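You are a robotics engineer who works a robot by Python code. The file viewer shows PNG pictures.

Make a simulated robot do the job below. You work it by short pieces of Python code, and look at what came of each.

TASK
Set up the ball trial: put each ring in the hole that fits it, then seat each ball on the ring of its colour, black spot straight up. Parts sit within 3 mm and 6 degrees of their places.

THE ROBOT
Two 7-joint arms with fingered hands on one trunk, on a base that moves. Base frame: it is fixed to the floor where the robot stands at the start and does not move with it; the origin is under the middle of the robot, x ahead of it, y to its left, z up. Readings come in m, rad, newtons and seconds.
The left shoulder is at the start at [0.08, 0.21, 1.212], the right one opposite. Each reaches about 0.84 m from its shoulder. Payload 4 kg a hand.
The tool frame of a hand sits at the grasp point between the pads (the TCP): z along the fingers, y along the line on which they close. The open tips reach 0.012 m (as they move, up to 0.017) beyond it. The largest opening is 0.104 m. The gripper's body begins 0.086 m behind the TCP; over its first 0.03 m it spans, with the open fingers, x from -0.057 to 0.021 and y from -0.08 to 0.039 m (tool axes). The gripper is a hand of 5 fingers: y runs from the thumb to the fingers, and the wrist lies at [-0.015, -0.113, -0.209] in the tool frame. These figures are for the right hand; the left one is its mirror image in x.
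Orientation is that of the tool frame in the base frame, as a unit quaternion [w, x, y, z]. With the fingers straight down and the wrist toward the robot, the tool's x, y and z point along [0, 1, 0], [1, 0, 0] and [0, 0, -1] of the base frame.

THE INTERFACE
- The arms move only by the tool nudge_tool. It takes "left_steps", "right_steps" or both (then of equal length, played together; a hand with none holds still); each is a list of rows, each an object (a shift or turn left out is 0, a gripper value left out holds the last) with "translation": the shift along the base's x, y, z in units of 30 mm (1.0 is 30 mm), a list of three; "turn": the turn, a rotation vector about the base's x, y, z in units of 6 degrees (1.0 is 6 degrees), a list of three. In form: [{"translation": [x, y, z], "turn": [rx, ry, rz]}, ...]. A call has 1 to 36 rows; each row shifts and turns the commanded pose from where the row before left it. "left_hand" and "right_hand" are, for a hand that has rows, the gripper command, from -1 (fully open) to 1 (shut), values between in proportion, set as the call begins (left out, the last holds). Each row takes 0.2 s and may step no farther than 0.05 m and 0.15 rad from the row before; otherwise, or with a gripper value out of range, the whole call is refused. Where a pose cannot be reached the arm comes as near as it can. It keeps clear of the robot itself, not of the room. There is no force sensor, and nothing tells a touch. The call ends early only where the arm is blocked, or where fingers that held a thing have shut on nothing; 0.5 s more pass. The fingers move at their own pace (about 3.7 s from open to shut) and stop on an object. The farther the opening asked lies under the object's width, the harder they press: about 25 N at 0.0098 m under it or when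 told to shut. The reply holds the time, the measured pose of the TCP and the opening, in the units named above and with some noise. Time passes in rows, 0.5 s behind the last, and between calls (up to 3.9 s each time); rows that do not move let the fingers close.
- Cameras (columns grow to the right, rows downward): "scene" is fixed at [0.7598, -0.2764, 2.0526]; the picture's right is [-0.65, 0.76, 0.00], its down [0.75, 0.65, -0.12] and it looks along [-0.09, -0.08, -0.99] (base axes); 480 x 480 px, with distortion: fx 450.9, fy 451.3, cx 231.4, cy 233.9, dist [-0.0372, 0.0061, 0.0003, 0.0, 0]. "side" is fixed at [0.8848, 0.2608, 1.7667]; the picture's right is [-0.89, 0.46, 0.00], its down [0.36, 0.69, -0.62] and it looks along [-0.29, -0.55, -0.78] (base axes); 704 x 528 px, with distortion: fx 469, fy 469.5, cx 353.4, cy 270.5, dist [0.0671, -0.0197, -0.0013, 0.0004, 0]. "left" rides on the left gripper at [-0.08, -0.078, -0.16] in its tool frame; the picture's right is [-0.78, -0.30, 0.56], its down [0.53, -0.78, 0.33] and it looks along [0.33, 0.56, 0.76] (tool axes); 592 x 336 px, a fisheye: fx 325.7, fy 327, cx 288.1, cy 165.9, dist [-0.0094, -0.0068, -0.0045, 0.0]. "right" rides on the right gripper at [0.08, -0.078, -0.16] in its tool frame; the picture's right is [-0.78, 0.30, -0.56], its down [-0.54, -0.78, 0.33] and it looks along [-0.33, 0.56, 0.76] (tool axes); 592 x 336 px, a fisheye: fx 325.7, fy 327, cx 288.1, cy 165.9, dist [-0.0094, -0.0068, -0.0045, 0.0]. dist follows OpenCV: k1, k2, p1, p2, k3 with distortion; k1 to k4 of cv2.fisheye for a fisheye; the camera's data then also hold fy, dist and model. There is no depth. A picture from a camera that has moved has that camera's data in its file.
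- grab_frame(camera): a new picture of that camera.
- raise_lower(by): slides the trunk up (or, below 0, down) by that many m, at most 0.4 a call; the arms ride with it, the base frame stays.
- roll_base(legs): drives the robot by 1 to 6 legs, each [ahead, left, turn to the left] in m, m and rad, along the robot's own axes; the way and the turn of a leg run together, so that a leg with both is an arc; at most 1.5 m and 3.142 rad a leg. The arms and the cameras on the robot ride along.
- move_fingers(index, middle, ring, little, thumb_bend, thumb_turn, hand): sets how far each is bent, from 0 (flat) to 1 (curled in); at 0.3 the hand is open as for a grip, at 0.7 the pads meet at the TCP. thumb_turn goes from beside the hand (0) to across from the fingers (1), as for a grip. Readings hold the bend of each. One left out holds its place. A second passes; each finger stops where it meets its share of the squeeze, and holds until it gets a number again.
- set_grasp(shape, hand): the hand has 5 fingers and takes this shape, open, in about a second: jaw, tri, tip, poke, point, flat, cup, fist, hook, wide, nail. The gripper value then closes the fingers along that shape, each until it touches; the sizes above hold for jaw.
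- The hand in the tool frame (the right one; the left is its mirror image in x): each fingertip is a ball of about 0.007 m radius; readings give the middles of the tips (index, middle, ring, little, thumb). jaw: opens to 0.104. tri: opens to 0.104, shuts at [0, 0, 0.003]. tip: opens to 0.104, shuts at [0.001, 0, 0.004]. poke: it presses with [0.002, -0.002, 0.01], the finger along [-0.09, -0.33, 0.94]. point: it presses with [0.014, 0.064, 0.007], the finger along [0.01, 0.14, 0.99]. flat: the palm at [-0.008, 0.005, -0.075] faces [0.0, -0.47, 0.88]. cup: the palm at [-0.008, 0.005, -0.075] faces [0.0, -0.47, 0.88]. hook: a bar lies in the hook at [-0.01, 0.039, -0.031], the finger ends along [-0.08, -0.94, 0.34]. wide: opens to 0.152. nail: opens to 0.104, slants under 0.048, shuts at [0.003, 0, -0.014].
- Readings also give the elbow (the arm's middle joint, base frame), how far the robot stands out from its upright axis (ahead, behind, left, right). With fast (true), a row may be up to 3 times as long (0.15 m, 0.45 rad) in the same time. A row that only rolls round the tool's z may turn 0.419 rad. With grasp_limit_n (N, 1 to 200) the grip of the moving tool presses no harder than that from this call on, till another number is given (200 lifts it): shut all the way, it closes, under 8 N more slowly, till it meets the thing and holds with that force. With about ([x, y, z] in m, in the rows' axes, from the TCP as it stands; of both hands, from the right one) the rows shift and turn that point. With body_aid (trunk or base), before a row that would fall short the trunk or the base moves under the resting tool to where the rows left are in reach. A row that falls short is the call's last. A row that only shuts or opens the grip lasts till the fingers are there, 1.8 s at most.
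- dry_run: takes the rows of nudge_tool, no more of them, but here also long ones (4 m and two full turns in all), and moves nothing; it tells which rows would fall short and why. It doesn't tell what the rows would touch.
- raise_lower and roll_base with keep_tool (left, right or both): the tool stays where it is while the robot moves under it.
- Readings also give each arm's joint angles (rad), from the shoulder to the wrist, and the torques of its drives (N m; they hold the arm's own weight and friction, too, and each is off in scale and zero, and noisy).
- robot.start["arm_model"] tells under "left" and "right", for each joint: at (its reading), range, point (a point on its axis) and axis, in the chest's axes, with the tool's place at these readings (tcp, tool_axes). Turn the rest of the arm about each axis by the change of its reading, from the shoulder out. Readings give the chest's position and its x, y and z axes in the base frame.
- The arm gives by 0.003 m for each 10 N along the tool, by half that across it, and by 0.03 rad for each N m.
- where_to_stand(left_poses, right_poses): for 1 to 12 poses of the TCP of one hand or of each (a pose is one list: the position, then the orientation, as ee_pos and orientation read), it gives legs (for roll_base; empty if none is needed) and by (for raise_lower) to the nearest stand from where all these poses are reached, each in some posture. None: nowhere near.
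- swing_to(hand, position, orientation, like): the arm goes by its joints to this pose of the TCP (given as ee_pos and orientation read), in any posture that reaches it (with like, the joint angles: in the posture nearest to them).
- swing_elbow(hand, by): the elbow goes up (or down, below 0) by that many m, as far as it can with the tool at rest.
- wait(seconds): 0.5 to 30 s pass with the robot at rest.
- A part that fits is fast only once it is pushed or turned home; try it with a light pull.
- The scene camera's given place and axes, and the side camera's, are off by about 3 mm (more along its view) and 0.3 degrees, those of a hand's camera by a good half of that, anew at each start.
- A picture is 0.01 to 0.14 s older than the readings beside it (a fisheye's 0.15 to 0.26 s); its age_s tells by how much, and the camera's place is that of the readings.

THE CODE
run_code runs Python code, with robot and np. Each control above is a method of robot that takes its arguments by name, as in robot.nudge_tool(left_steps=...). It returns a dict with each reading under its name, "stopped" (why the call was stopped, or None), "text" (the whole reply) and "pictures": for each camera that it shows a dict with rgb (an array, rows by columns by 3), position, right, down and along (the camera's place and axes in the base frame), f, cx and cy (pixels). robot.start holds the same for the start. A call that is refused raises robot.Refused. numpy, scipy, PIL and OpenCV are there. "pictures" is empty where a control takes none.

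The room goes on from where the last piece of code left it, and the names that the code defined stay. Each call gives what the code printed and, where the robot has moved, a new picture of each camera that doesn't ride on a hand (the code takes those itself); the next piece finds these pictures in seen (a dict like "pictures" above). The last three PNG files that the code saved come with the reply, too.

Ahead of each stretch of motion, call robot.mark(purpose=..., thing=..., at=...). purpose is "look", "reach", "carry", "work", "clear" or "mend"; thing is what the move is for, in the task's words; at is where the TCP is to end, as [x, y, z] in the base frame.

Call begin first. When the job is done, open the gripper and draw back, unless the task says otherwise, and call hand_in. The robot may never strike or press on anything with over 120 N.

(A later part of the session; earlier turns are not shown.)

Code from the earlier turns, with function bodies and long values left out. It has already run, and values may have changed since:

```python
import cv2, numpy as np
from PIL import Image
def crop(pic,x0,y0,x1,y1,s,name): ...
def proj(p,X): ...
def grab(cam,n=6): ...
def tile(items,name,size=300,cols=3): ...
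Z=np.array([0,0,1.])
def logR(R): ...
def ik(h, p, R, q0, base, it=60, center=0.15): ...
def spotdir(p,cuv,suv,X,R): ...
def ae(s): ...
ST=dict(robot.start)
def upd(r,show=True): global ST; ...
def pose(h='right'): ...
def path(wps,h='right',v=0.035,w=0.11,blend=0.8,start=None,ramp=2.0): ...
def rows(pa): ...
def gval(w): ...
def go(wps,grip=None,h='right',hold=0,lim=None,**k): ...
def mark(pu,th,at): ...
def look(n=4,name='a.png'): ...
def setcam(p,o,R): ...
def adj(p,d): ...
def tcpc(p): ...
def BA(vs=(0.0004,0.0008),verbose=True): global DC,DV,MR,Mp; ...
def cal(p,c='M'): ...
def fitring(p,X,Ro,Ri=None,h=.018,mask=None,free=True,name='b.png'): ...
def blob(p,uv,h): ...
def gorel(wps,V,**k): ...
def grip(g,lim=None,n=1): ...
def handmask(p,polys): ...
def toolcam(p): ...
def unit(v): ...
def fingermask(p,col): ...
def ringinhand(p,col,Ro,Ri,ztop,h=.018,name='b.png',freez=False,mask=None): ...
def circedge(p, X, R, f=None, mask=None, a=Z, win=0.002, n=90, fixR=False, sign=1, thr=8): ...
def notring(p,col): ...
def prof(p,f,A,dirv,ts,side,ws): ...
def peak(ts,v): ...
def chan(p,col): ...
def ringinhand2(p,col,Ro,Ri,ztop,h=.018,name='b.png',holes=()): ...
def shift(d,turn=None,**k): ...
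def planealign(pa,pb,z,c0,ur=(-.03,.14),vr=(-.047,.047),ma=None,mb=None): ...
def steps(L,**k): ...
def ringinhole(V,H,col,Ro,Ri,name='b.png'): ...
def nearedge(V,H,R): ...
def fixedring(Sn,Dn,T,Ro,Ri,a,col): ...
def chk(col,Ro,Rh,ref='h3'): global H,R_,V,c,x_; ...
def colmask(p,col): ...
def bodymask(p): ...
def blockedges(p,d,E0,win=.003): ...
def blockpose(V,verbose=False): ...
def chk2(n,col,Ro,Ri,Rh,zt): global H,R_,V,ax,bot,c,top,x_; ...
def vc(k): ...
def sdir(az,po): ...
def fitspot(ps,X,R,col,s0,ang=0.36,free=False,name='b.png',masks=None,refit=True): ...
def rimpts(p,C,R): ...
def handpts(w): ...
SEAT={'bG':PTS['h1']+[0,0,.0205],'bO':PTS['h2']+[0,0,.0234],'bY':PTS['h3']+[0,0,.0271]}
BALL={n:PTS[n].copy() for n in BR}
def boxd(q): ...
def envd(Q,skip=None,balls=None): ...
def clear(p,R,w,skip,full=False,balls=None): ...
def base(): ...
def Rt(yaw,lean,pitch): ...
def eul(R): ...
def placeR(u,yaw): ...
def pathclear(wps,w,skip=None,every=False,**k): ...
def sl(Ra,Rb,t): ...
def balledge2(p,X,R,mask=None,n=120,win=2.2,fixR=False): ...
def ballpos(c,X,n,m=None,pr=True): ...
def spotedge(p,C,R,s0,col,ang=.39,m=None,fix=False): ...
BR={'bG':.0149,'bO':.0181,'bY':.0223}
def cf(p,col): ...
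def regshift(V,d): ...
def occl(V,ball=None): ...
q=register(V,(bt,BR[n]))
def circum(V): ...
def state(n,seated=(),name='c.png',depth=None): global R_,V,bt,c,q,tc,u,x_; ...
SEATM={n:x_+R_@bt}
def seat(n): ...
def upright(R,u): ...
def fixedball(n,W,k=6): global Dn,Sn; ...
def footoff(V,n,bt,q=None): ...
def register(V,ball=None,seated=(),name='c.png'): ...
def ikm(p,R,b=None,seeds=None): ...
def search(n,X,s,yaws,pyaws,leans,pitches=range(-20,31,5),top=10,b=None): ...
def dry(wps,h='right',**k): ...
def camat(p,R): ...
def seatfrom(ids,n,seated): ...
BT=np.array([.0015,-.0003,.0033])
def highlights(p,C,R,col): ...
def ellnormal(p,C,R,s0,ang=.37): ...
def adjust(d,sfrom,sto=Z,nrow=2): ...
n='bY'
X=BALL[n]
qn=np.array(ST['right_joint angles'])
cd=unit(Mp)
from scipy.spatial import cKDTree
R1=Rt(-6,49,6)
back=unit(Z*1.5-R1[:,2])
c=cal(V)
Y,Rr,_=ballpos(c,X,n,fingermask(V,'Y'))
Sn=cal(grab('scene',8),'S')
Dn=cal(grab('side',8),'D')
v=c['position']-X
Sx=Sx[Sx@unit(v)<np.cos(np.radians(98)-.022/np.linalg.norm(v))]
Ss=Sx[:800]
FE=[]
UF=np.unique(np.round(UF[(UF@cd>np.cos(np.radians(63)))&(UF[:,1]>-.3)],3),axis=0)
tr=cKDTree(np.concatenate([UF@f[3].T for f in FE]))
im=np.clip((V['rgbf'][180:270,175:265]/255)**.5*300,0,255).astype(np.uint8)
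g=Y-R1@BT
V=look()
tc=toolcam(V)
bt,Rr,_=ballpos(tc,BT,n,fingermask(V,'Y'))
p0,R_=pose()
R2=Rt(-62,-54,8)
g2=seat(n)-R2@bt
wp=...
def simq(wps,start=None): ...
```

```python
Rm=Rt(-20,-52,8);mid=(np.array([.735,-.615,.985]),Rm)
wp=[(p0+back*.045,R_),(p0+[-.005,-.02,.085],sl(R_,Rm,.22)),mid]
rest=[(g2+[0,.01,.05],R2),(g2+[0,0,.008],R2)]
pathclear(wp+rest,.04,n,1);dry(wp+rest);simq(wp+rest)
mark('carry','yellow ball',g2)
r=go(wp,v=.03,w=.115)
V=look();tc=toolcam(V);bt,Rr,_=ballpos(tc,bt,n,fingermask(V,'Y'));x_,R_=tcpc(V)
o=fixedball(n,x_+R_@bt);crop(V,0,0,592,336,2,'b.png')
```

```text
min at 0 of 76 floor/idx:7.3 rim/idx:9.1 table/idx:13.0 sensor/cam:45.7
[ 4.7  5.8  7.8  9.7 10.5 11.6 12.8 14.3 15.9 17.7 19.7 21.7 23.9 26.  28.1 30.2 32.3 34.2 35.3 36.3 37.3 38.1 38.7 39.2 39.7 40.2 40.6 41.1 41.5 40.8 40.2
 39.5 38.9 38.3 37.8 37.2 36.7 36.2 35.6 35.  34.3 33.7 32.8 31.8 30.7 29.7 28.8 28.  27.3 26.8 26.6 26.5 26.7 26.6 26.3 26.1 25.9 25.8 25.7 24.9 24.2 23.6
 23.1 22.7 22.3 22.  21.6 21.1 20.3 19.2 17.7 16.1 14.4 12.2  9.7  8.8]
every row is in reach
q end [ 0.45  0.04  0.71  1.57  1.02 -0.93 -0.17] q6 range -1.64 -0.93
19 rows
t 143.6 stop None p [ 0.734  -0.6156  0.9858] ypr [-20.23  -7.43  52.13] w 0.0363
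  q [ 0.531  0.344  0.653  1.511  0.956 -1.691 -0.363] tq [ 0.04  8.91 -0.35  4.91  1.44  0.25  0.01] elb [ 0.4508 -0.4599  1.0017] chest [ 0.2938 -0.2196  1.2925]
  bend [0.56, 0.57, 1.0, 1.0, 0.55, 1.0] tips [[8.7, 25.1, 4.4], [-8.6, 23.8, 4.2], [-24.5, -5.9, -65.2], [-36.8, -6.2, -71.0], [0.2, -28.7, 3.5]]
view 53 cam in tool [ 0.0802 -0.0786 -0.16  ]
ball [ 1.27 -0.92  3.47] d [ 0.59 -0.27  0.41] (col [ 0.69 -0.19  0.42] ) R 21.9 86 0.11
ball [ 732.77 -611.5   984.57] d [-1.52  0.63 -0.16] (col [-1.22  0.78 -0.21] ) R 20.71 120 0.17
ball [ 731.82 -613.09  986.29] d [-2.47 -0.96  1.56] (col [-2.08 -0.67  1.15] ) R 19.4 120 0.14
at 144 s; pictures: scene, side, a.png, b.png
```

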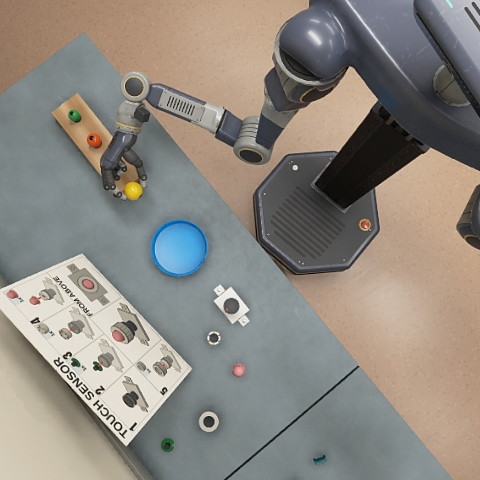

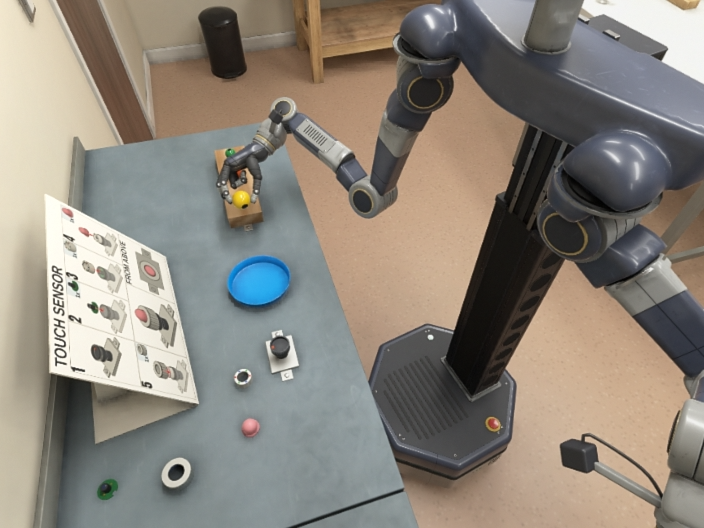

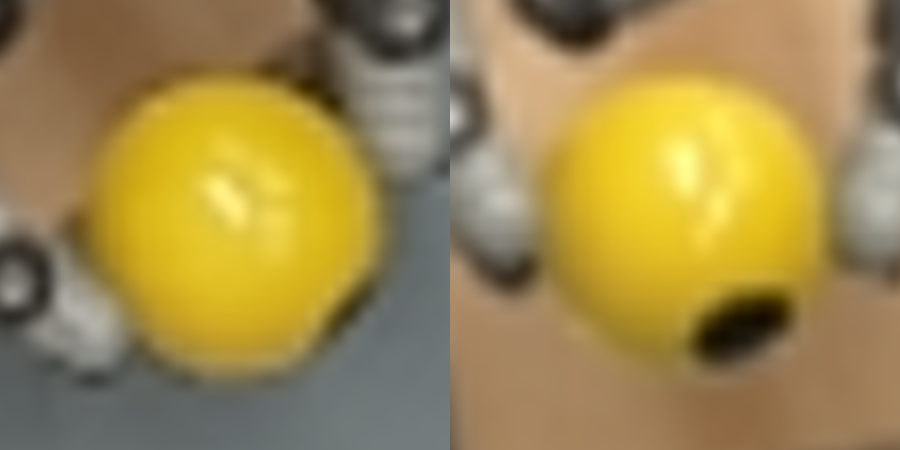

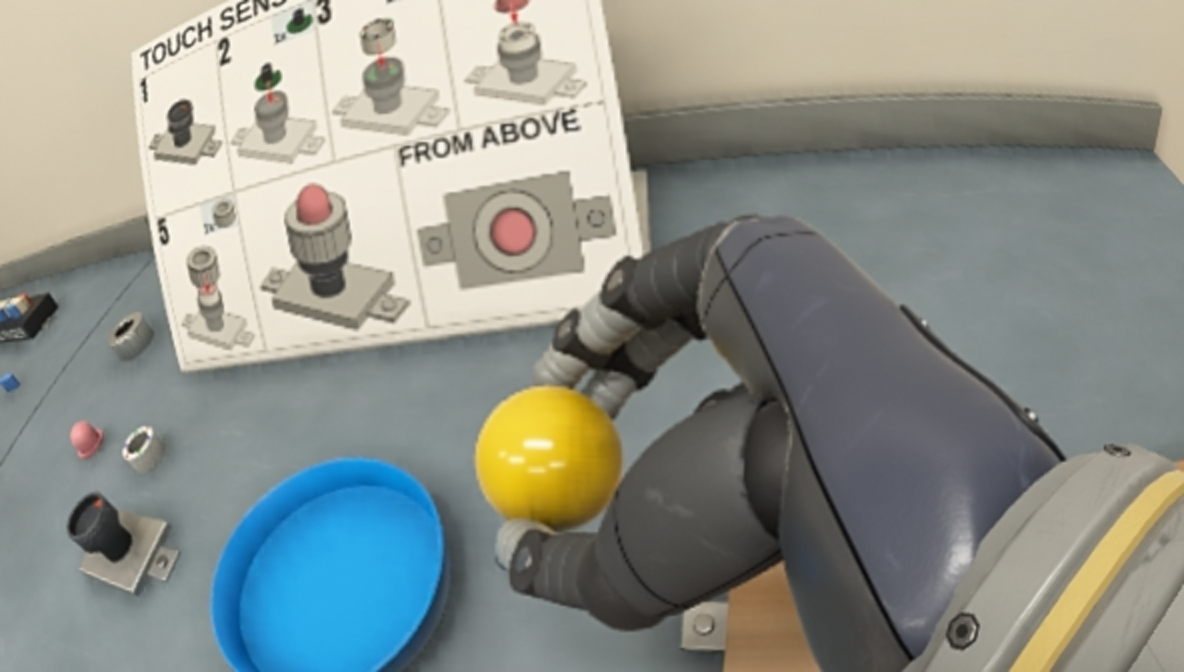

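```python
W=x_+R_@bt
tv=lambda p,x,y:proj(p,W)+(np.array([x,y])-224.5)*28/450
s1=spotdir(Dn,tv(Dn,236,223),tv(Dn,292,326),W,.0222*.97);print(ae(s1),ae(spotdir(Sn,tv(Sn,235,225),tv(Sn,350,312),W,.0222*.97)))
u=R_.T@s1;print(u,'in dish',ae(R1@u))
qn=np.array(ST['right_joint angles']);out=[]
G3=[(Rt(y,l,p),(y,l,p)) for y in range(-80,11,10) for l in range(35,61,5) for p in [-8,0,8,16]];G3=[(R,e,clear(SEAT[n]-R@BT,R,.062,n)) for R,e in G3]
for e2 in [(y,l,p) for y in [-55,-65,-75] for l in [-50,-55] for p in [0,6,12]]:
    R2=Rt(*e2);c2=clear(SEAT[n]-R2@BT,R2,.062,n)
    if c2<4: continue
    for R3,e3,c3 in G3:
        if c3<4: continue
        u3=R3.T@R2@u
        if u3[2]>-.4: continue
        R4=placeR(u3,-68);c4=clear(SEAT[n]-R4@BT,R4,.062,n)
        out.append((min(c2,c3,c4)+.2*c4-1.5*(np.linalg.norm(logR(R3@R2.T))+np.linalg.norm(logR(R4@R3.T))),e2,e3,eul(R4),round(c2,1),round(c3,1),round(c4,1),ae(R2@u)))
for o in sorted(out,key=lambda o:-o[0])[:12]: print(*o[1:])
```

```text
[91.5 98.7] [93.6 96.2]
[ 0.4852 -0.3823  0.7864] in dish [-142.3  156.5]
(-75, -50, 6) (-50, 60, 0) [-68.  -40.    3.1] 6.7 6.7 8.1 [ 36.8 100. ]
(-75, -50, 6) (-50, 55, 0) [-68.  -45.    3.1] 6.7 7.5 7.0 [ 36.8 100. ]
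(-65, -50, 6) (-40, 60, 0) [-68.  -40.    3.1] 6.5 6.7 8.1 [ 46.8 100. ]
(-55, -50, 6) (-30, 60, 0) [-68.  -40.    3.1] 6.6 6.7 8.1 [ 56.8 100. ]
(-65, -50, 6) (-40, 55, 0) [-68.  -45.    3.1] 6.5 7.5 7.0 [ 46.8 100. ]
(-55, -50, 6) (-30, 55, 0) [-68.  -45.    3.1] 6.6 7.5 7.0 [ 56.8 100. ]
(-75, -50, 6) (-50, 55, 8) [-68.  -45.3   1.7] 6.7 7.5 6.4 [ 36.8 100. ]
(-65, -50, 6) (-40, 55, 8) [-68.  -45.3   1.7] 6.5 7.6 6.4 [ 46.8 100. ]
(-55, -50, 6) (-30, 55, 8) [-68.  -45.3   1.7] 6.6 7.6 6.4 [ 56.8 100. ]
(-75, -50, 6) (-40, 50, 8) [-68.  -51.9  11.4] 6.7 8.7 6.1 [ 36.8 100. ]
(-65, -50, 6) (-30, 50, 8) [-68.  -51.9  11.4] 6.5 8.7 6.1 [ 46.8 100. ]
(-75, -50, 6) (-40, 55, 8) [-68.  -46.9  11.4] 6.7 7.6 6.2 [ 36.8 100. ]
at 144 s; pictures: none, as the robot has not moved
```

```python
BR['bY']=.0223
R2=Rt(-67,-53,6);g2=seat(n)-R2@bt
wp=[(g2+[0.003,.025,.055],sl(R_,R2,.9)),(g2+[0,0,.028],R2),(g2+[0,0,.007],R2)]
pathclear(wp,.04,n,1,blend=.5);dry(wp,v=.025,ramp=3,blend=.5)
r=go(wp,v=.025,ramp=3,blend=.5)
state(n,['bG','bO']);crop(V,0,0,592,336,2,'a.png')
```

```text
min at 28 of 29 block/lit:18.7 h3/mid:14.7 bO/mid3:20.9 h2/lit:42.1
[25.1 25.3 25.9 26.6 26.9 26.8 26.7 26.7 26.7 26.6 26.7 26.6 26.2 25.8 25.6 25.5 25.4 25.3 25.2 24.8 24.  22.8 21.4 19.6 17.8 15.3 11.9  9.4  8.5]
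every row is in reach
12 rows
t 146.5 stop None p [ 0.7116 -0.7148  0.923 ] ypr [-66.85  -5.94  53.01] w 0.0351
  q [ 0.374 -0.031  0.686  1.635  0.925 -0.801  0.021] tq [0.22 5.38 0.18 6.62 0.79 0.68 0.12] elb [ 0.3544 -0.4095  0.9931] chest [ 0.2934 -0.2193  1.2925]
  bend [0.56, 0.57, 1.0, 1.0, 0.55, 1.0] tips [[8.8, 23.5, 4.1], [-8.6, 23.8, 4.2], [-25.6, -4.2, -65.5], [-36.8, -6.2, -71.0], [-1.5, -28.8, 2.8]]
view 54 cam in tool [ 0.0808 -0.0787 -0.1603]
ball [ 0.91 -1.15  3.4 ] d [-0.35 -0.22 -0.07] (col [-0.27 -0.28 -0.  ] ) R 21.94 87 0.24
no spot
reg [-0.72 -1.03  1.27  0.42  0.11  0.18] [22 35 13 30  0  0  0 28] res [-0.06, -0.02, -0.01, 0.03, 0.03] mad 0.08 sd [0.33 0.35 0.36] tcp [ 712.21 -713.41  922.62]
to seat [-0.47 -3.34 -5.52] spot az,polar [45.1 97.2]
at 146 s; pictures: scene, side, c.png, a.png
```

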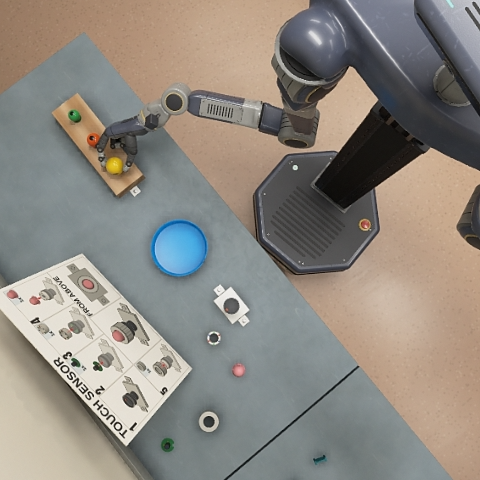

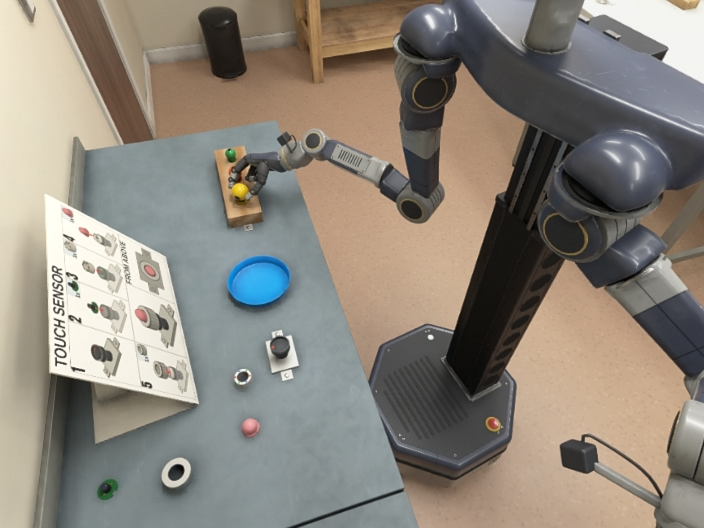

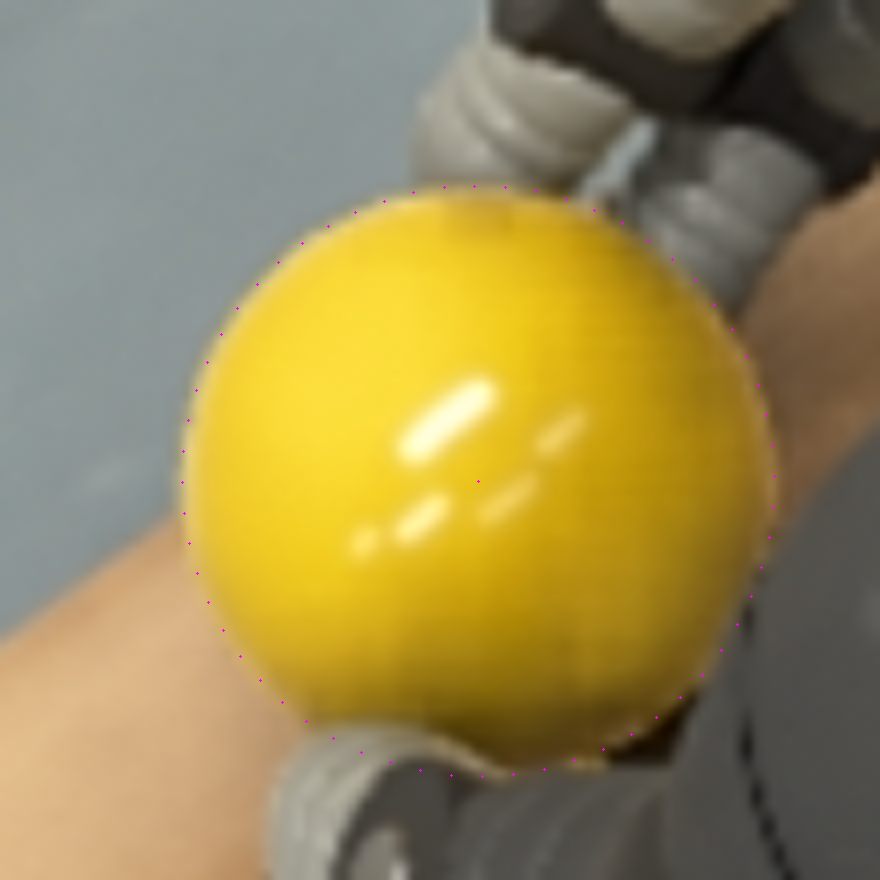

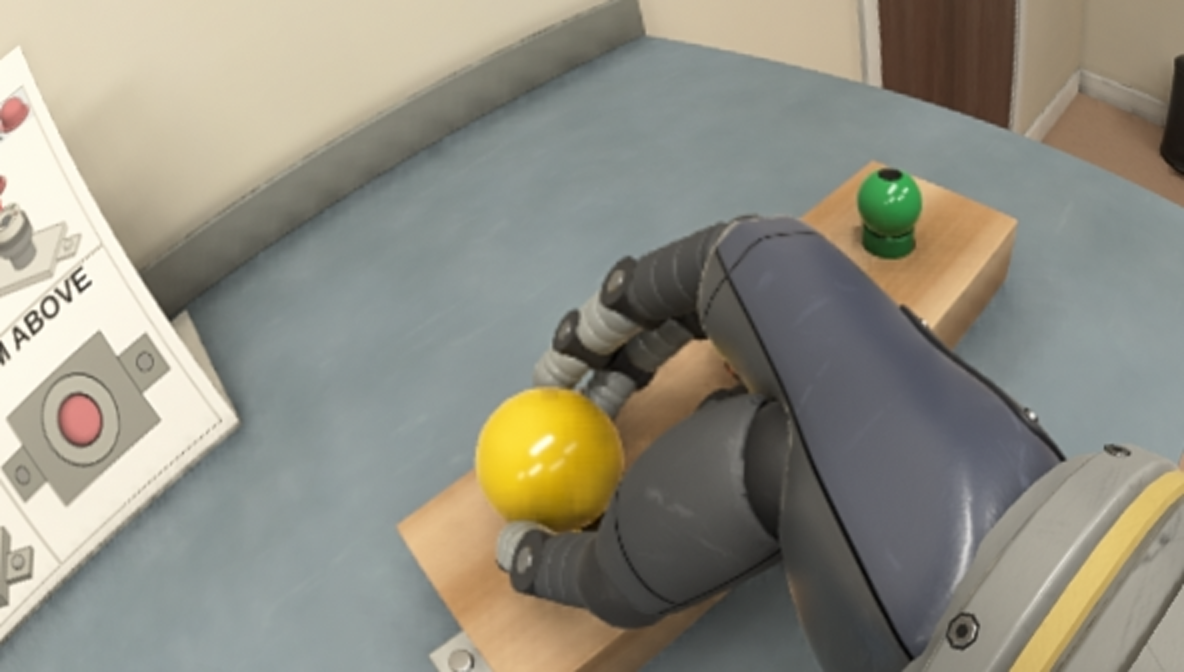

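```python
r=steps([[-.35,-2.4,-1.3],[-.1,-.8,-2.2],[0,0,-1.6]])
state(n,['bG','bO'],name=None)
dd=seat(n)-(x_+R_@bt);assert np.abs(dd).max()<.0022
sW=R_@u
r=grip(gval(.060))
state(n,['bG','bO'],name=None)
W=x_+R_@bt;o=fixedball(n,W)
s1,a,e=fitspot([Dn],W,BR[n],'Y',sW,ang=.37,name='b.png',refit=False);print(ae(sW),ae(s1))
```

```text
t 147.3 stop None p [ 0.7107 -0.7184  0.918 ] ypr [-66.85  -5.94  53.01] w 0.0351
  q [ 0.38  -0.021  0.693  1.613  0.939 -0.803 -0.009] tq [0.01 4.56 0.1  6.75 0.92 0.64 0.08] elb [ 0.3604 -0.4112  0.9916] chest [ 0.2934 -0.2194  1.2925]
  bend [0.56, 0.57, 1.0, 1.0, 0.55, 1.0] tips [[8.8, 23.5, 4.1], [-8.6, 23.8, 4.2], [-25.6, -4.2, -65.5], [-36.8, -6.2, -71.0], [0.0, -28.8, 2.7]]
view 55 cam in tool [ 0.0798 -0.0767 -0.1619]
ball [ 0.93 -1.12  3.4 ] d [ 0.02  0.02 -0.  ] (col [-0.01 -0.12  0.05] ) R 21.91 86 0.24
no spot
reg [-2.64 -2.92  0.52 -0.17 -0.04  1.14] [24 35 12 30  0  0  0 28] res [-0.01, -0.06, -0.03, 0.08, 0.08] mad 0.09 sd [0.34 0.36 0.34] tcp [ 712.04 -717.52  918.38]
to seat [-0.31  0.78 -1.3 ] spot az,polar [45.1 97.2]
t 148.8 stop None p [ 0.7111 -0.7183  0.9179] ypr [-66.85  -5.94  53.01] w 0.0612
  q [ 0.38  -0.021  0.693  1.611  0.939 -0.803 -0.009] tq [-0.02  4.67  0.44  6.3   0.75  0.46  0.02] elb [ 0.3604 -0.4112  0.9916] chest [ 0.2933 -0.2193  1.2925]
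  bend [0.47, 0.47, 0.95, 0.97, 0.46, 1.0] tips [[9.1, 36.7, 4.0], [-9.2, 36.9, 4.4], [-25.3, -6.8, -55.7], [-35.6, -7.7, -62.2], [-0.4, -38.1, 3.4]]
view 56 cam in tool [ 0.0797 -0.0767 -0.1619]
ball [ 0.9  -1.87  3.73] d [-0.03 -0.75  0.33] (col [ 0.22 -0.52  0.34] ) R 21.97 98 0.2
no spot
reg [-2.3  -2.72  1.46  0.34  0.05  0.79] [23 35 12 30  0  0  0 28  0  5] res [-0.02, 0.0, 0.15, 0.06, 0.11, -0.71] mad 0.1 sd [0.35 0.36 0.35] tcp [ 712.03 -717.53  917.33]
to seat [-0.24  0.03  0.04] spot az,polar [45.1 97.2]
ball [ 713.66 -716.1   916.25] d [-0.94 -1.52  0.63] (col [-0.69 -1.1   0.45] ) R 20.21 120 0.1
ball [ 713.26 -715.8   917.3 ] d [-1.34 -1.22  1.68] (col [-1.92 -2.23  2.96] ) R 20.65 120 0.26
[45.1 97.2] [48.2 99.5]
at 149 s; pictures: scene, side, a.png, b.png
```

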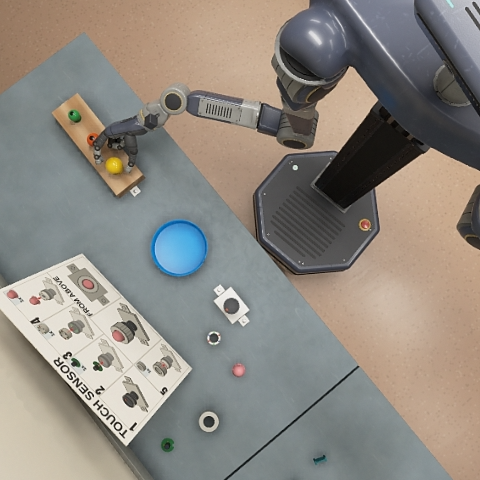

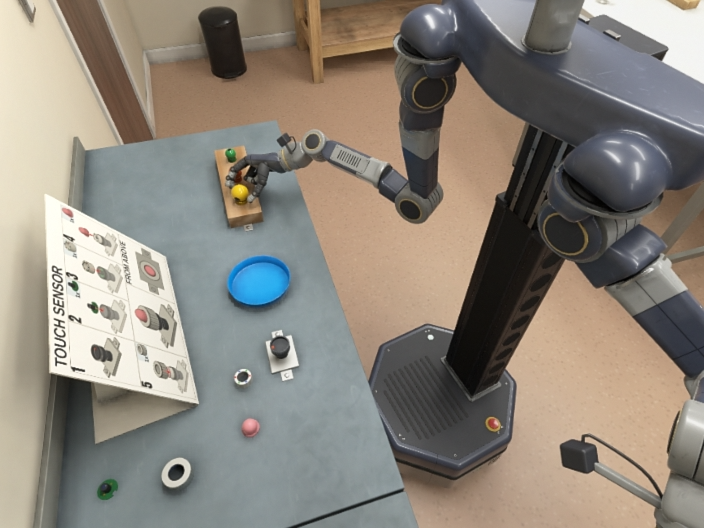

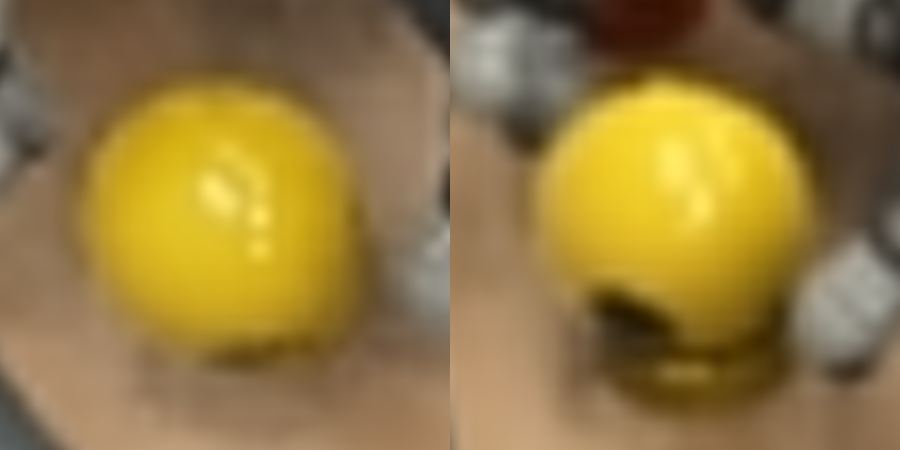

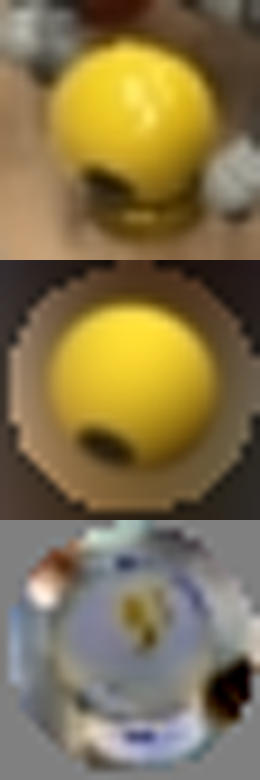

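```python
sW=sdir(47.5,98.5);R3=Rt(-41,54,5);print(eul(placeR(R3.T@sW,-65)))
BT=np.array([.0012,-.0008,.0032])
wp=[(W-sl(R_,R3,t)@BT,sl(R_,R3,t)) for t in np.linspace(.1,1,10)]
pathclear(wp,.062,n,1,start=(x_,R_));dry(wp,start=(x_,R_));simq(wp);print([eul(R) for p,R in wp])
assert min(clear(p,R,.062,n) for p,R in wp)>4
mark('reach','yellow ball',wp[-1][0])
r=go(wp,start=(x_,R_),w=.11,blend=.3)
bt=BT.copy();u=R3.T@sW
state(n,['bG','bO']);crop(V,0,0,592,336,2,'a.png')
SEATM[n]=seatfrom([56,57],n,['bG','bO']);print(R_.T@(SEATM[n]-x_)*1000,eul(placeR(u,-65)))
```

```text
[-65.  -44.6   0.7]
min at 0 of 50 block/lit:12.2 bO/mid3:12.5 h3/th:15.4 h2/mid2:29.6
[5.5 5.8 6.5 7.2 7.9 7.8 7.6 7.4 7.3 7.2 7.1 7.  6.9 6.8 6.8 6.7 6.6 6.6 6.6 6.6 6.5 6.5 6.6 6.6 6.6 6.6 6.7 6.7 6.8 6.9 6.9 7.  7.1 7.2 7.3 7.5 7.6 7.7 7.9
 8.  8.2 8.3 8.5 8.7 8.9 9.1 9.3 9.5 9.3 9.1]
every row is in reach
q end [ 0.02  0.3   0.27  1.35 -1.18 -1.28  0.26] q6 range -1.28 -0.8
[array([-64.9, -42.5,   8. ]), array([-62.4, -31.9,   9.7]), array([-59.7, -21.1,  11. ]), array([-56.8, -10.3,  11.7]), array([-53.7,   0.6,  11.9]), array([-50.7,  11.5,  11.5]), array([-47.9,  22.3,  10.6]), array([-45.2,  33. ,   9.2]), array([-42.9,  43.5,   7.3]), array([-41.,  54.,   5.])]
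19 rows
t 153.1 stop None p [ 0.715  -0.7142  0.92  ] ypr [-40.69  -4.93 -53.93] w 0.0611
  q [ 0.03   0.291  0.258  1.379 -1.164 -1.29   0.246] tq [ 0.14  8.59 -0.49  5.31 -1.04  0.36  0.22] elb [ 0.4398 -0.4277  0.999 ] chest [ 0.2936 -0.2191  1.2915]
  bend [0.47, 0.47, 0.95, 0.96, 0.46, 1.0] tips [[9.1, 36.7, 4.0], [-9.2, 36.9, 4.4], [-25.1, -6.6, -54.6], [-37.4, -8.7, -62.3], [-0.4, -38.1, 3.4]]
view 57 cam in tool [ 0.0805 -0.0777 -0.1596]
ball [3.15 0.02 3.73] d [1.95 0.82 0.53] (col [1.61 0.74 0.41] ) R 21.98 99 0.3
spot [ 0.7446  0.0076 -0.6675] ang 21.2 60 0.06
reg [ 1.11 -0.59 -1.03 -0.13  0.55 -0.07] [38 48 18  0  0  0  4  0  0 27] res [0.04, 0.03, -0.23, 0.41, 0.21] mad 0.12 sd [0.25 0.3  0.25] tcp [ 714.29 -713.95  920.57]
to seat [ 0.5   0.55 -0.17] spot az,polar [ 47.8 102. ]
reg [-2.3  -2.72  1.46  0.34  0.05  0.79] [23 35 12 30  0  0  0 28  0  5] res [-0.02, 0.0, 0.15, 0.06, 0.11, -0.71] mad 0.1 sd [0.35 0.36 0.35] tcp [ 712.03 -717.53  917.33]
reg [ 1.11 -0.59 -1.03 -0.13  0.55 -0.07] [38 48 18  0  0  0  4  0  0 27] res [0.04, 0.03, -0.23, 0.41, 0.21] mad 0.12 sd [0.25 0.3  0.25] tcp [ 714.29 -713.95  920.57]
seat [ 714.1678 -714.3821  916.0275] [-0.2988  0.4356 27.7284] [array([0.09, 0.17]), array([ 0.15, -0.12])]
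[ 3.4263 -0.2012  3.0052] [-65.  -48.1   0.4]
at 153 s; pictures: scene, side, c.png, a.png
```

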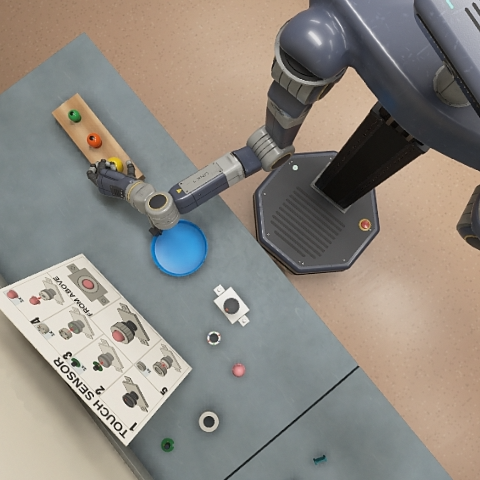

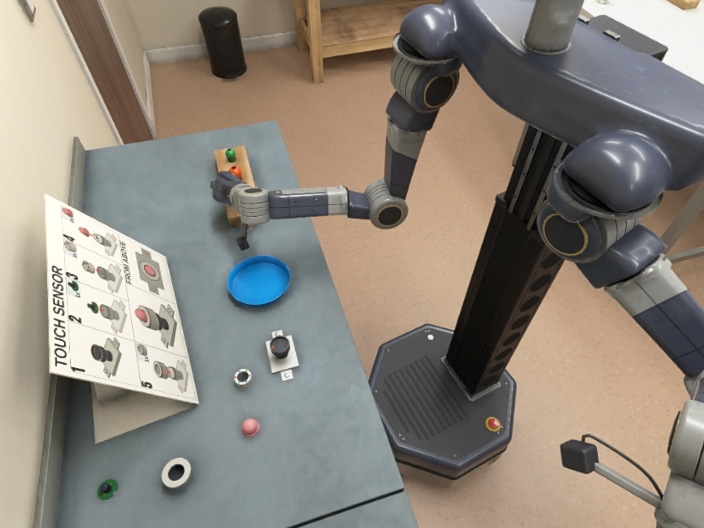

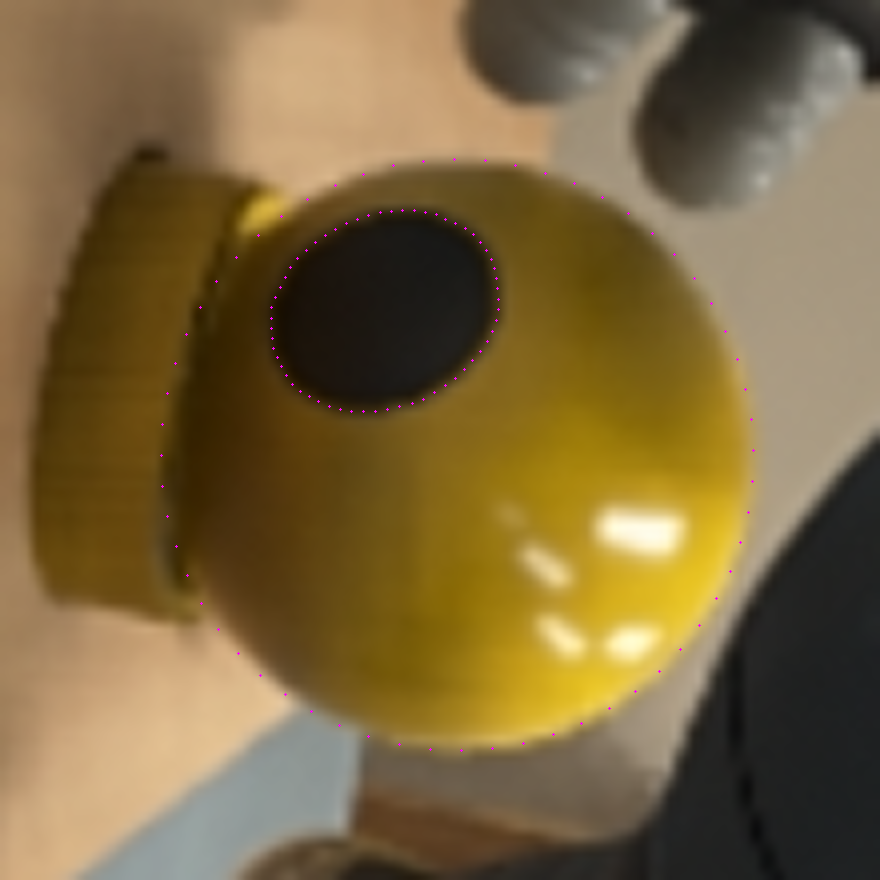

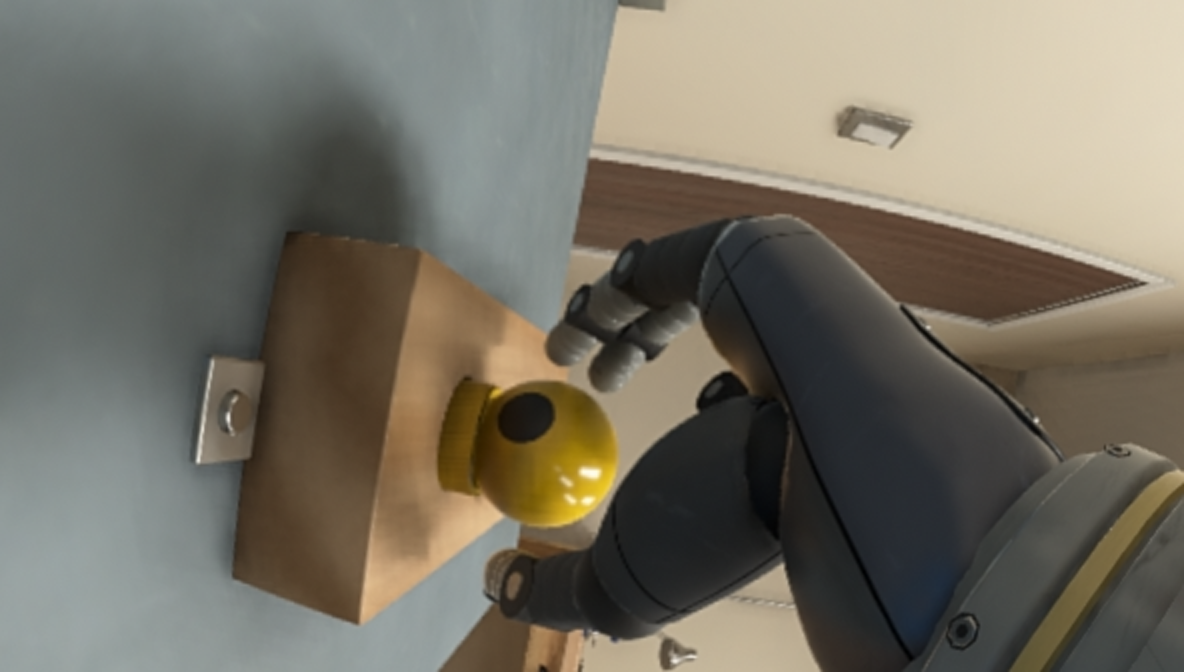

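```python
b=R_.T@(SEATM[n]-x_);dd=R_@(b-np.array([.0014,-.0006,.0031]))
r=steps([dd*1000],right_hand=gval(.052))
r=grip(1,6)
bt=BT.copy();state(n,['bG','bO'],name=None)
rw=R_@unit(bt-tc['position']);W=x_+R_@bt;bt=bt+unit(bt-tc['position'])*np.clip((seat(n)-W)@rw,-.001,.001);print(bt*1000)
W=x_+R_@bt;R4=placeR(u,-67);W2=seat(n);print(eul(R4),clear(W2-R4@bt,R4,.060,n,1))
assert .03<ST['right_gripper_width']<.045 and clear(W2-R4@bt,R4,.060,n)>4
ts=np.cumsum([.3,.7]+[1]*15+[.7,.3]);ts/=ts[-1]
wp=[(W+[0,0,.004]-R_@bt,R_)]+[(W2+[0,0,.007]-sl(R_,R4,t)@bt,sl(R_,R4,t)) for t in ts]+[(W2+[0,0,.005]-R4@bt,R4)]
rs=rows([(x_,R_)]+wp);t=robot.dry_run(right_steps=rs)['text'];assert t.startswith('every')
mark('carry','yellow ball',W2-R4@bt)
r=upd(robot.nudge_tool(right_steps=rs))
state(n,['bG','bO']);print('ell',ae(R_@ellnormal(tc,bt,BR[n],u)))
```

```text
t 153.8 stop None p [ 0.7155 -0.7144  0.9179] ypr [-40.72  -4.88 -53.79] w 0.0552
  q [ 0.03   0.291  0.257  1.374 -1.164 -1.286  0.253] tq [ 0.02  9.   -0.36  5.63 -1.09  0.19  0.14] elb [ 0.4398 -0.4277  0.999 ] chest [ 0.2936 -0.2191  1.2915]
  bend [0.48, 0.49, 0.95, 0.96, 0.48, 1.0] tips [[9.0, 35.2, 3.4], [-9.4, 33.8, 4.0], [-24.9, -7.7, -55.2], [-35.9, -7.8, -62.3], [-0.2, -34.5, 3.6]]
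t 155.1 stop None p [ 0.7155 -0.7142  0.9181] ypr [-40.72  -4.88 -53.79] w 0.0387
  q [ 0.03   0.291  0.257  1.374 -1.164 -1.288  0.253] tq [ 0.45  8.45 -0.03  5.68 -1.11  0.32  0.12] elb [ 0.4398 -0.4277  0.999 ] chest [ 0.2935 -0.2191  1.2915]
  bend [0.55, 0.56, 0.98, 0.99, 0.55, 1.0] tips [[9.6, 26.9, 3.9], [-9.1, 26.3, 3.5], [-25.1, -6.4, -60.4], [-36.6, -7.6, -65.5], [1.1, -26.7, 2.6]]
view 58 cam in tool [ 0.0801 -0.0774 -0.1604]
ball [1.53 0.27 2.86] d [ 0.33  1.07 -0.34] (col [ 0.42  0.9  -0.23] ) R 21.8 70 0.32
spot [ 0.744  -0.0002 -0.6682] ang 21.0 60 0.1
reg [ 1.38 -1.18 -0.54  0.24 -0.33  0.02] [39 37 18  0  0  0  3  0  0 27] res [0.08, -0.01, -0.24, 0.66, 0.23] mad 0.13 sd [0.26 0.31 0.26] tcp [ 715.   -713.18  918.88]
to seat [-0.31  0.19  0.04] spot az,polar [ 48.3 101.8]
[1.5727 0.2306 2.7751]
[-67.  -48.1  -0. ] bO/mid3:12.4 block/mid:11.6 h3/mid:14.1 h2/mid2:28.3
t 159.8 stop None p [ 0.7118 -0.7159  0.9217] ypr [-67.34   0.2   47.68] w 0.0373
  q [ 0.363  0.042  0.696  1.672  0.67  -0.944  0.216] tq [-0.07  5.47  0.09  5.95  0.78  0.83  0.05] elb [ 0.3745 -0.4166  0.9909] chest [ 0.2931 -0.2195  1.2915]
  bend [0.55, 0.56, 1.0, 1.0, 0.55, 1.0] tips [[8.8, 25.9, 4.5], [-9.1, 24.3, 3.4], [-24.9, -4.3, -65.7], [-36.7, -5.7, -71.3], [0.4, -28.0, 3.6]]
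view 59 cam in tool [ 0.08   -0.0791 -0.1597]
ball [1.66 0.13 2.86] d [ 0.09 -0.1   0.09] (col [ 0.3  -0.03  0.16] ) R 21.99 87 0.22
spot [ 0.7411  0.0022 -0.6714] ang 20.9 60 0.13
reg [-1.12 -0.32  1.31  0.32 -0.22 -0.  ] [30 36 13 40  0  0  0 28] res [0.03, -0.01, -0.01, 0.04, 0.11] mad 0.06 sd [0.34 0.34 0.33] tcp [ 712.96 -715.03  920.35]
to seat [-1.83 -0.47 -3.63] spot az,polar [-52.    0.2]
ell [-48.1   2.8]
at 160 s; pictures: scene, side, c.png
```

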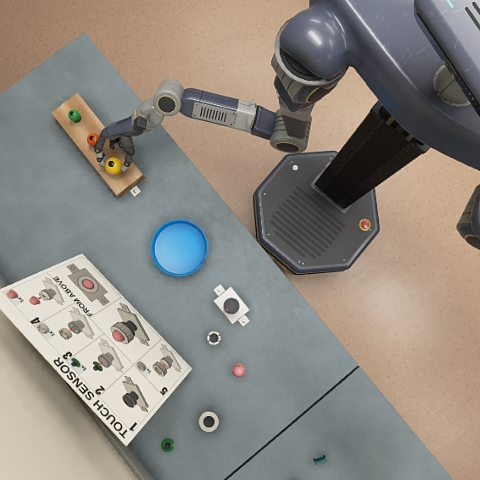

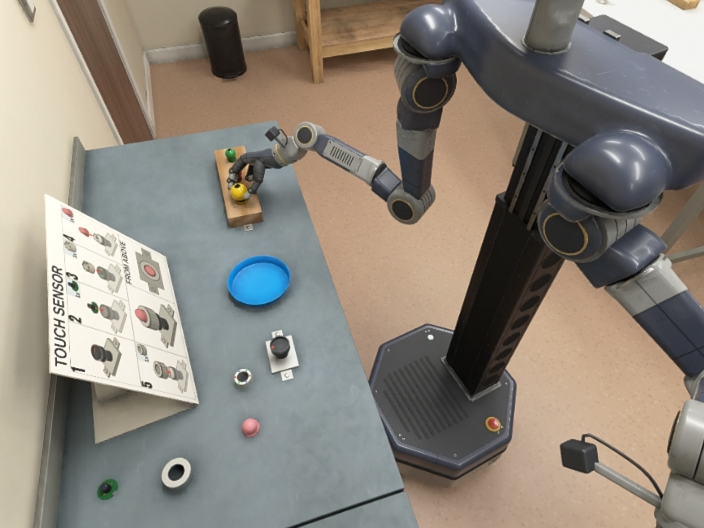

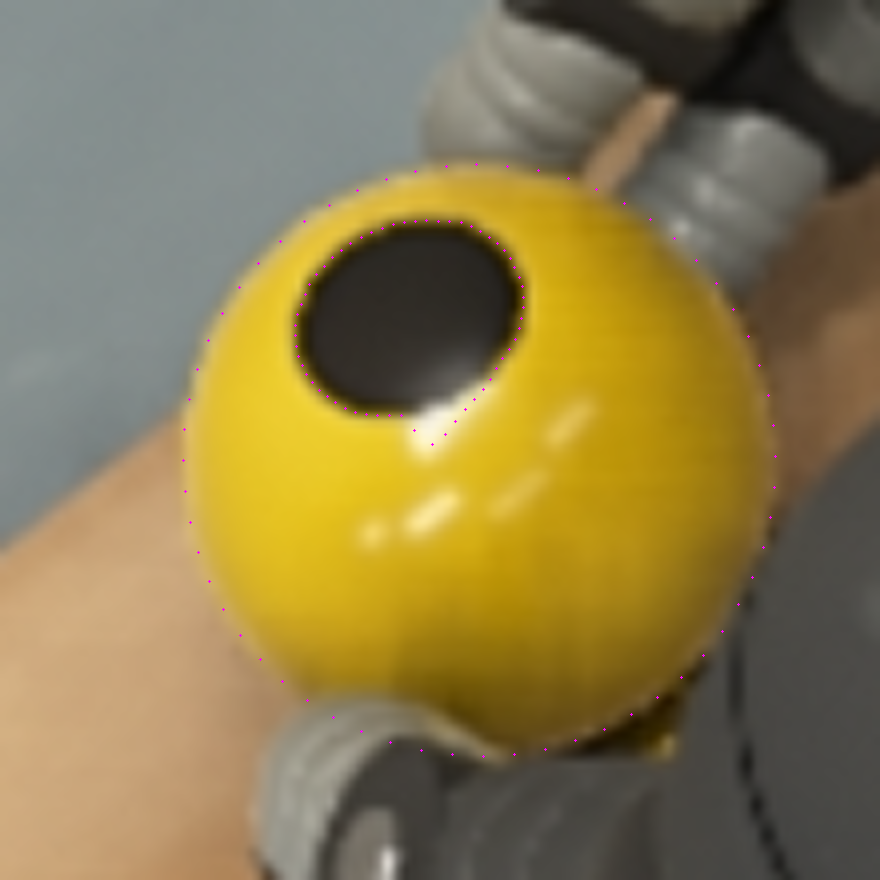

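```python
r=steps([[-1.3,-.3,-.9],[-.3,-.05,-1.4],[0,0,-1.1]])
state(n,['bG','bO'])
```

```text
t 160.6 stop None p [ 0.7112 -0.7167  0.9179] ypr [-67.39   0.08  47.76] w 0.037
  q [ 0.367  0.038  0.698  1.665  0.679 -0.939  0.204] tq [0.31 5.5  0.31 6.28 0.85 0.77 0.07] elb [ 0.3745 -0.4166  0.9909] chest [ 0.2931 -0.2195  1.2915]
  bend [0.55, 0.56, 1.0, 1.0, 0.55, 1.0] tips [[8.8, 25.9, 4.5], [-9.1, 24.3, 3.4], [-24.9, -4.3, -65.7], [-36.7, -5.7, -71.3], [0.4, -28.0, 3.6]]
view 60 cam in tool [ 0.0806 -0.0784 -0.1615]
ball [ 1.42 -0.23  2.92] d [-0.25 -0.37  0.05] (col [-0.09 -0.41  0.14] ) R 21.92 85 0.23
spot [ 0.7639 -0.0096 -0.6453] ang 20.9 60 0.14
reg [-1.62 -1.26  0.9   0.07  0.02  0.13] [30 37 14 39  0  0  0 28] res [-0.01, 0.01, 0.01, 0.05, 0.03] mad 0.07 sd [0.33 0.33 0.32] tcp [ 711.9  -715.59  918.43]
to seat [-0.51 -0.2  -1.49] spot az,polar [35.2  2.1]
at 161 s; pictures: scene, side, c.png
```

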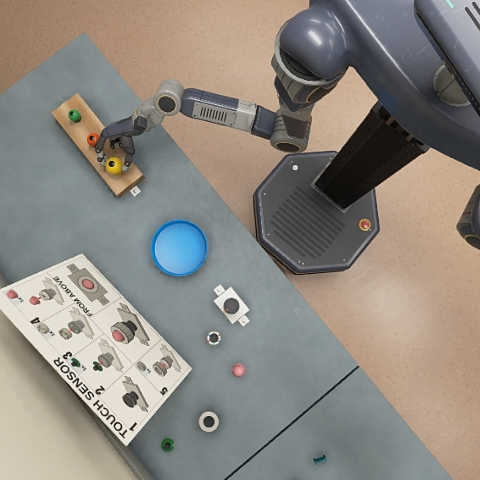

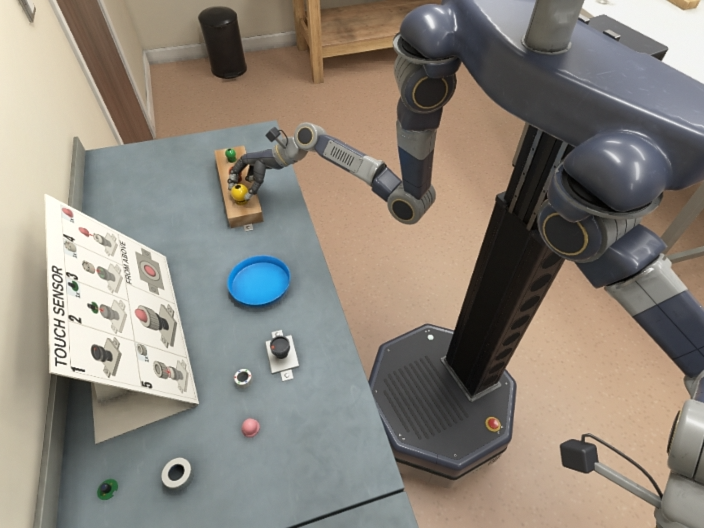

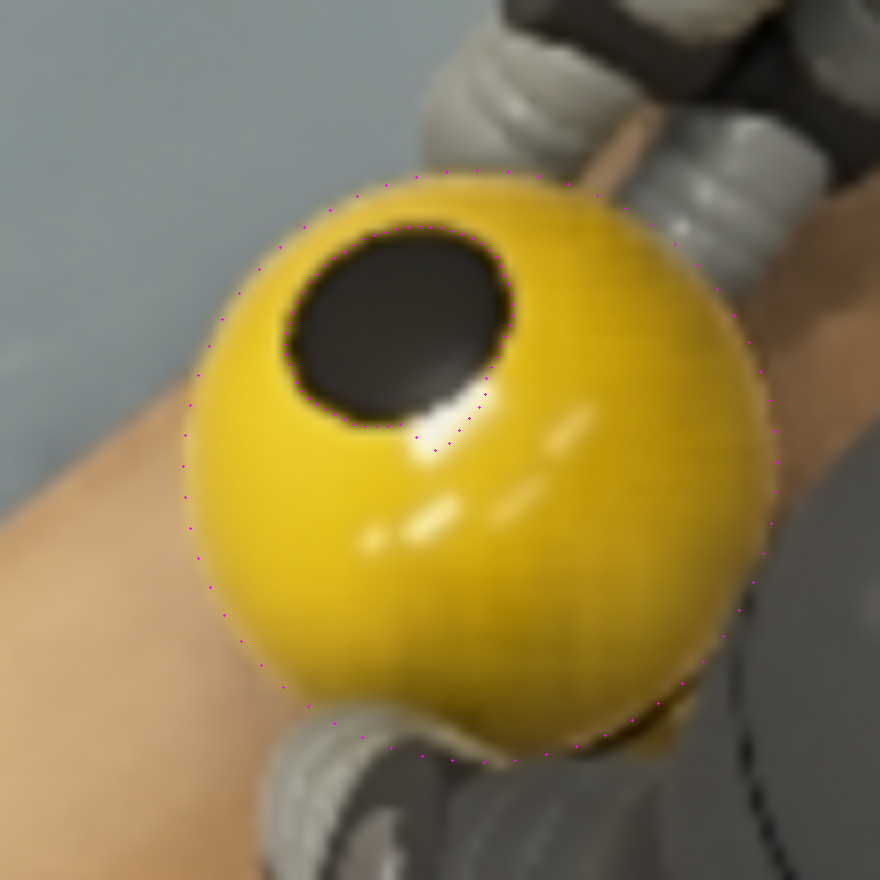

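```python
r=steps([[-.3,-.1,-.9]])
state(n,['bG','bO'])
```

```text
t 161.0 stop None p [ 0.7117 -0.7171  0.9168] ypr [-67.39   0.08  47.76] w 0.037
  q [ 0.365  0.035  0.698  1.663  0.682 -0.934  0.204] tq [-0.2   4.78  0.07  6.13  0.8   0.7   0.02] elb [ 0.3727 -0.4157  0.9931] chest [ 0.2931 -0.2195  1.2915]
  bend [0.55, 0.56, 1.0, 1.0, 0.55, 1.0] tips [[8.8, 25.9, 4.5], [-9.1, 24.3, 3.4], [-24.9, -4.3, -65.7], [-36.7, -5.7, -71.3], [0.4, -28.0, 3.6]]
view 61 cam in tool [ 0.0801 -0.0793 -0.1612]
ball [ 1.4  -0.24  2.91] d [-0.01 -0.   -0.  ] (col [ 0.13 -0.04  0.08] ) R 21.92 85 0.21
spot [ 0.7643 -0.009  -0.6447] ang 20.9 60 0.14
reg [-1.25 -0.73  0.38  0.07 -0.13  0.38] [31 37 14 39  0  0  0 28] res [0.02, -0.02, 0.02, 0.05, 0.07] mad 0.08 sd [0.33 0.32 0.31] tcp [ 711.61 -715.95  917.36]
to seat [-0.21  0.16 -0.41] spot az,polar [35.8  2.2]
at 161 s; pictures: scene, side, c.png
```

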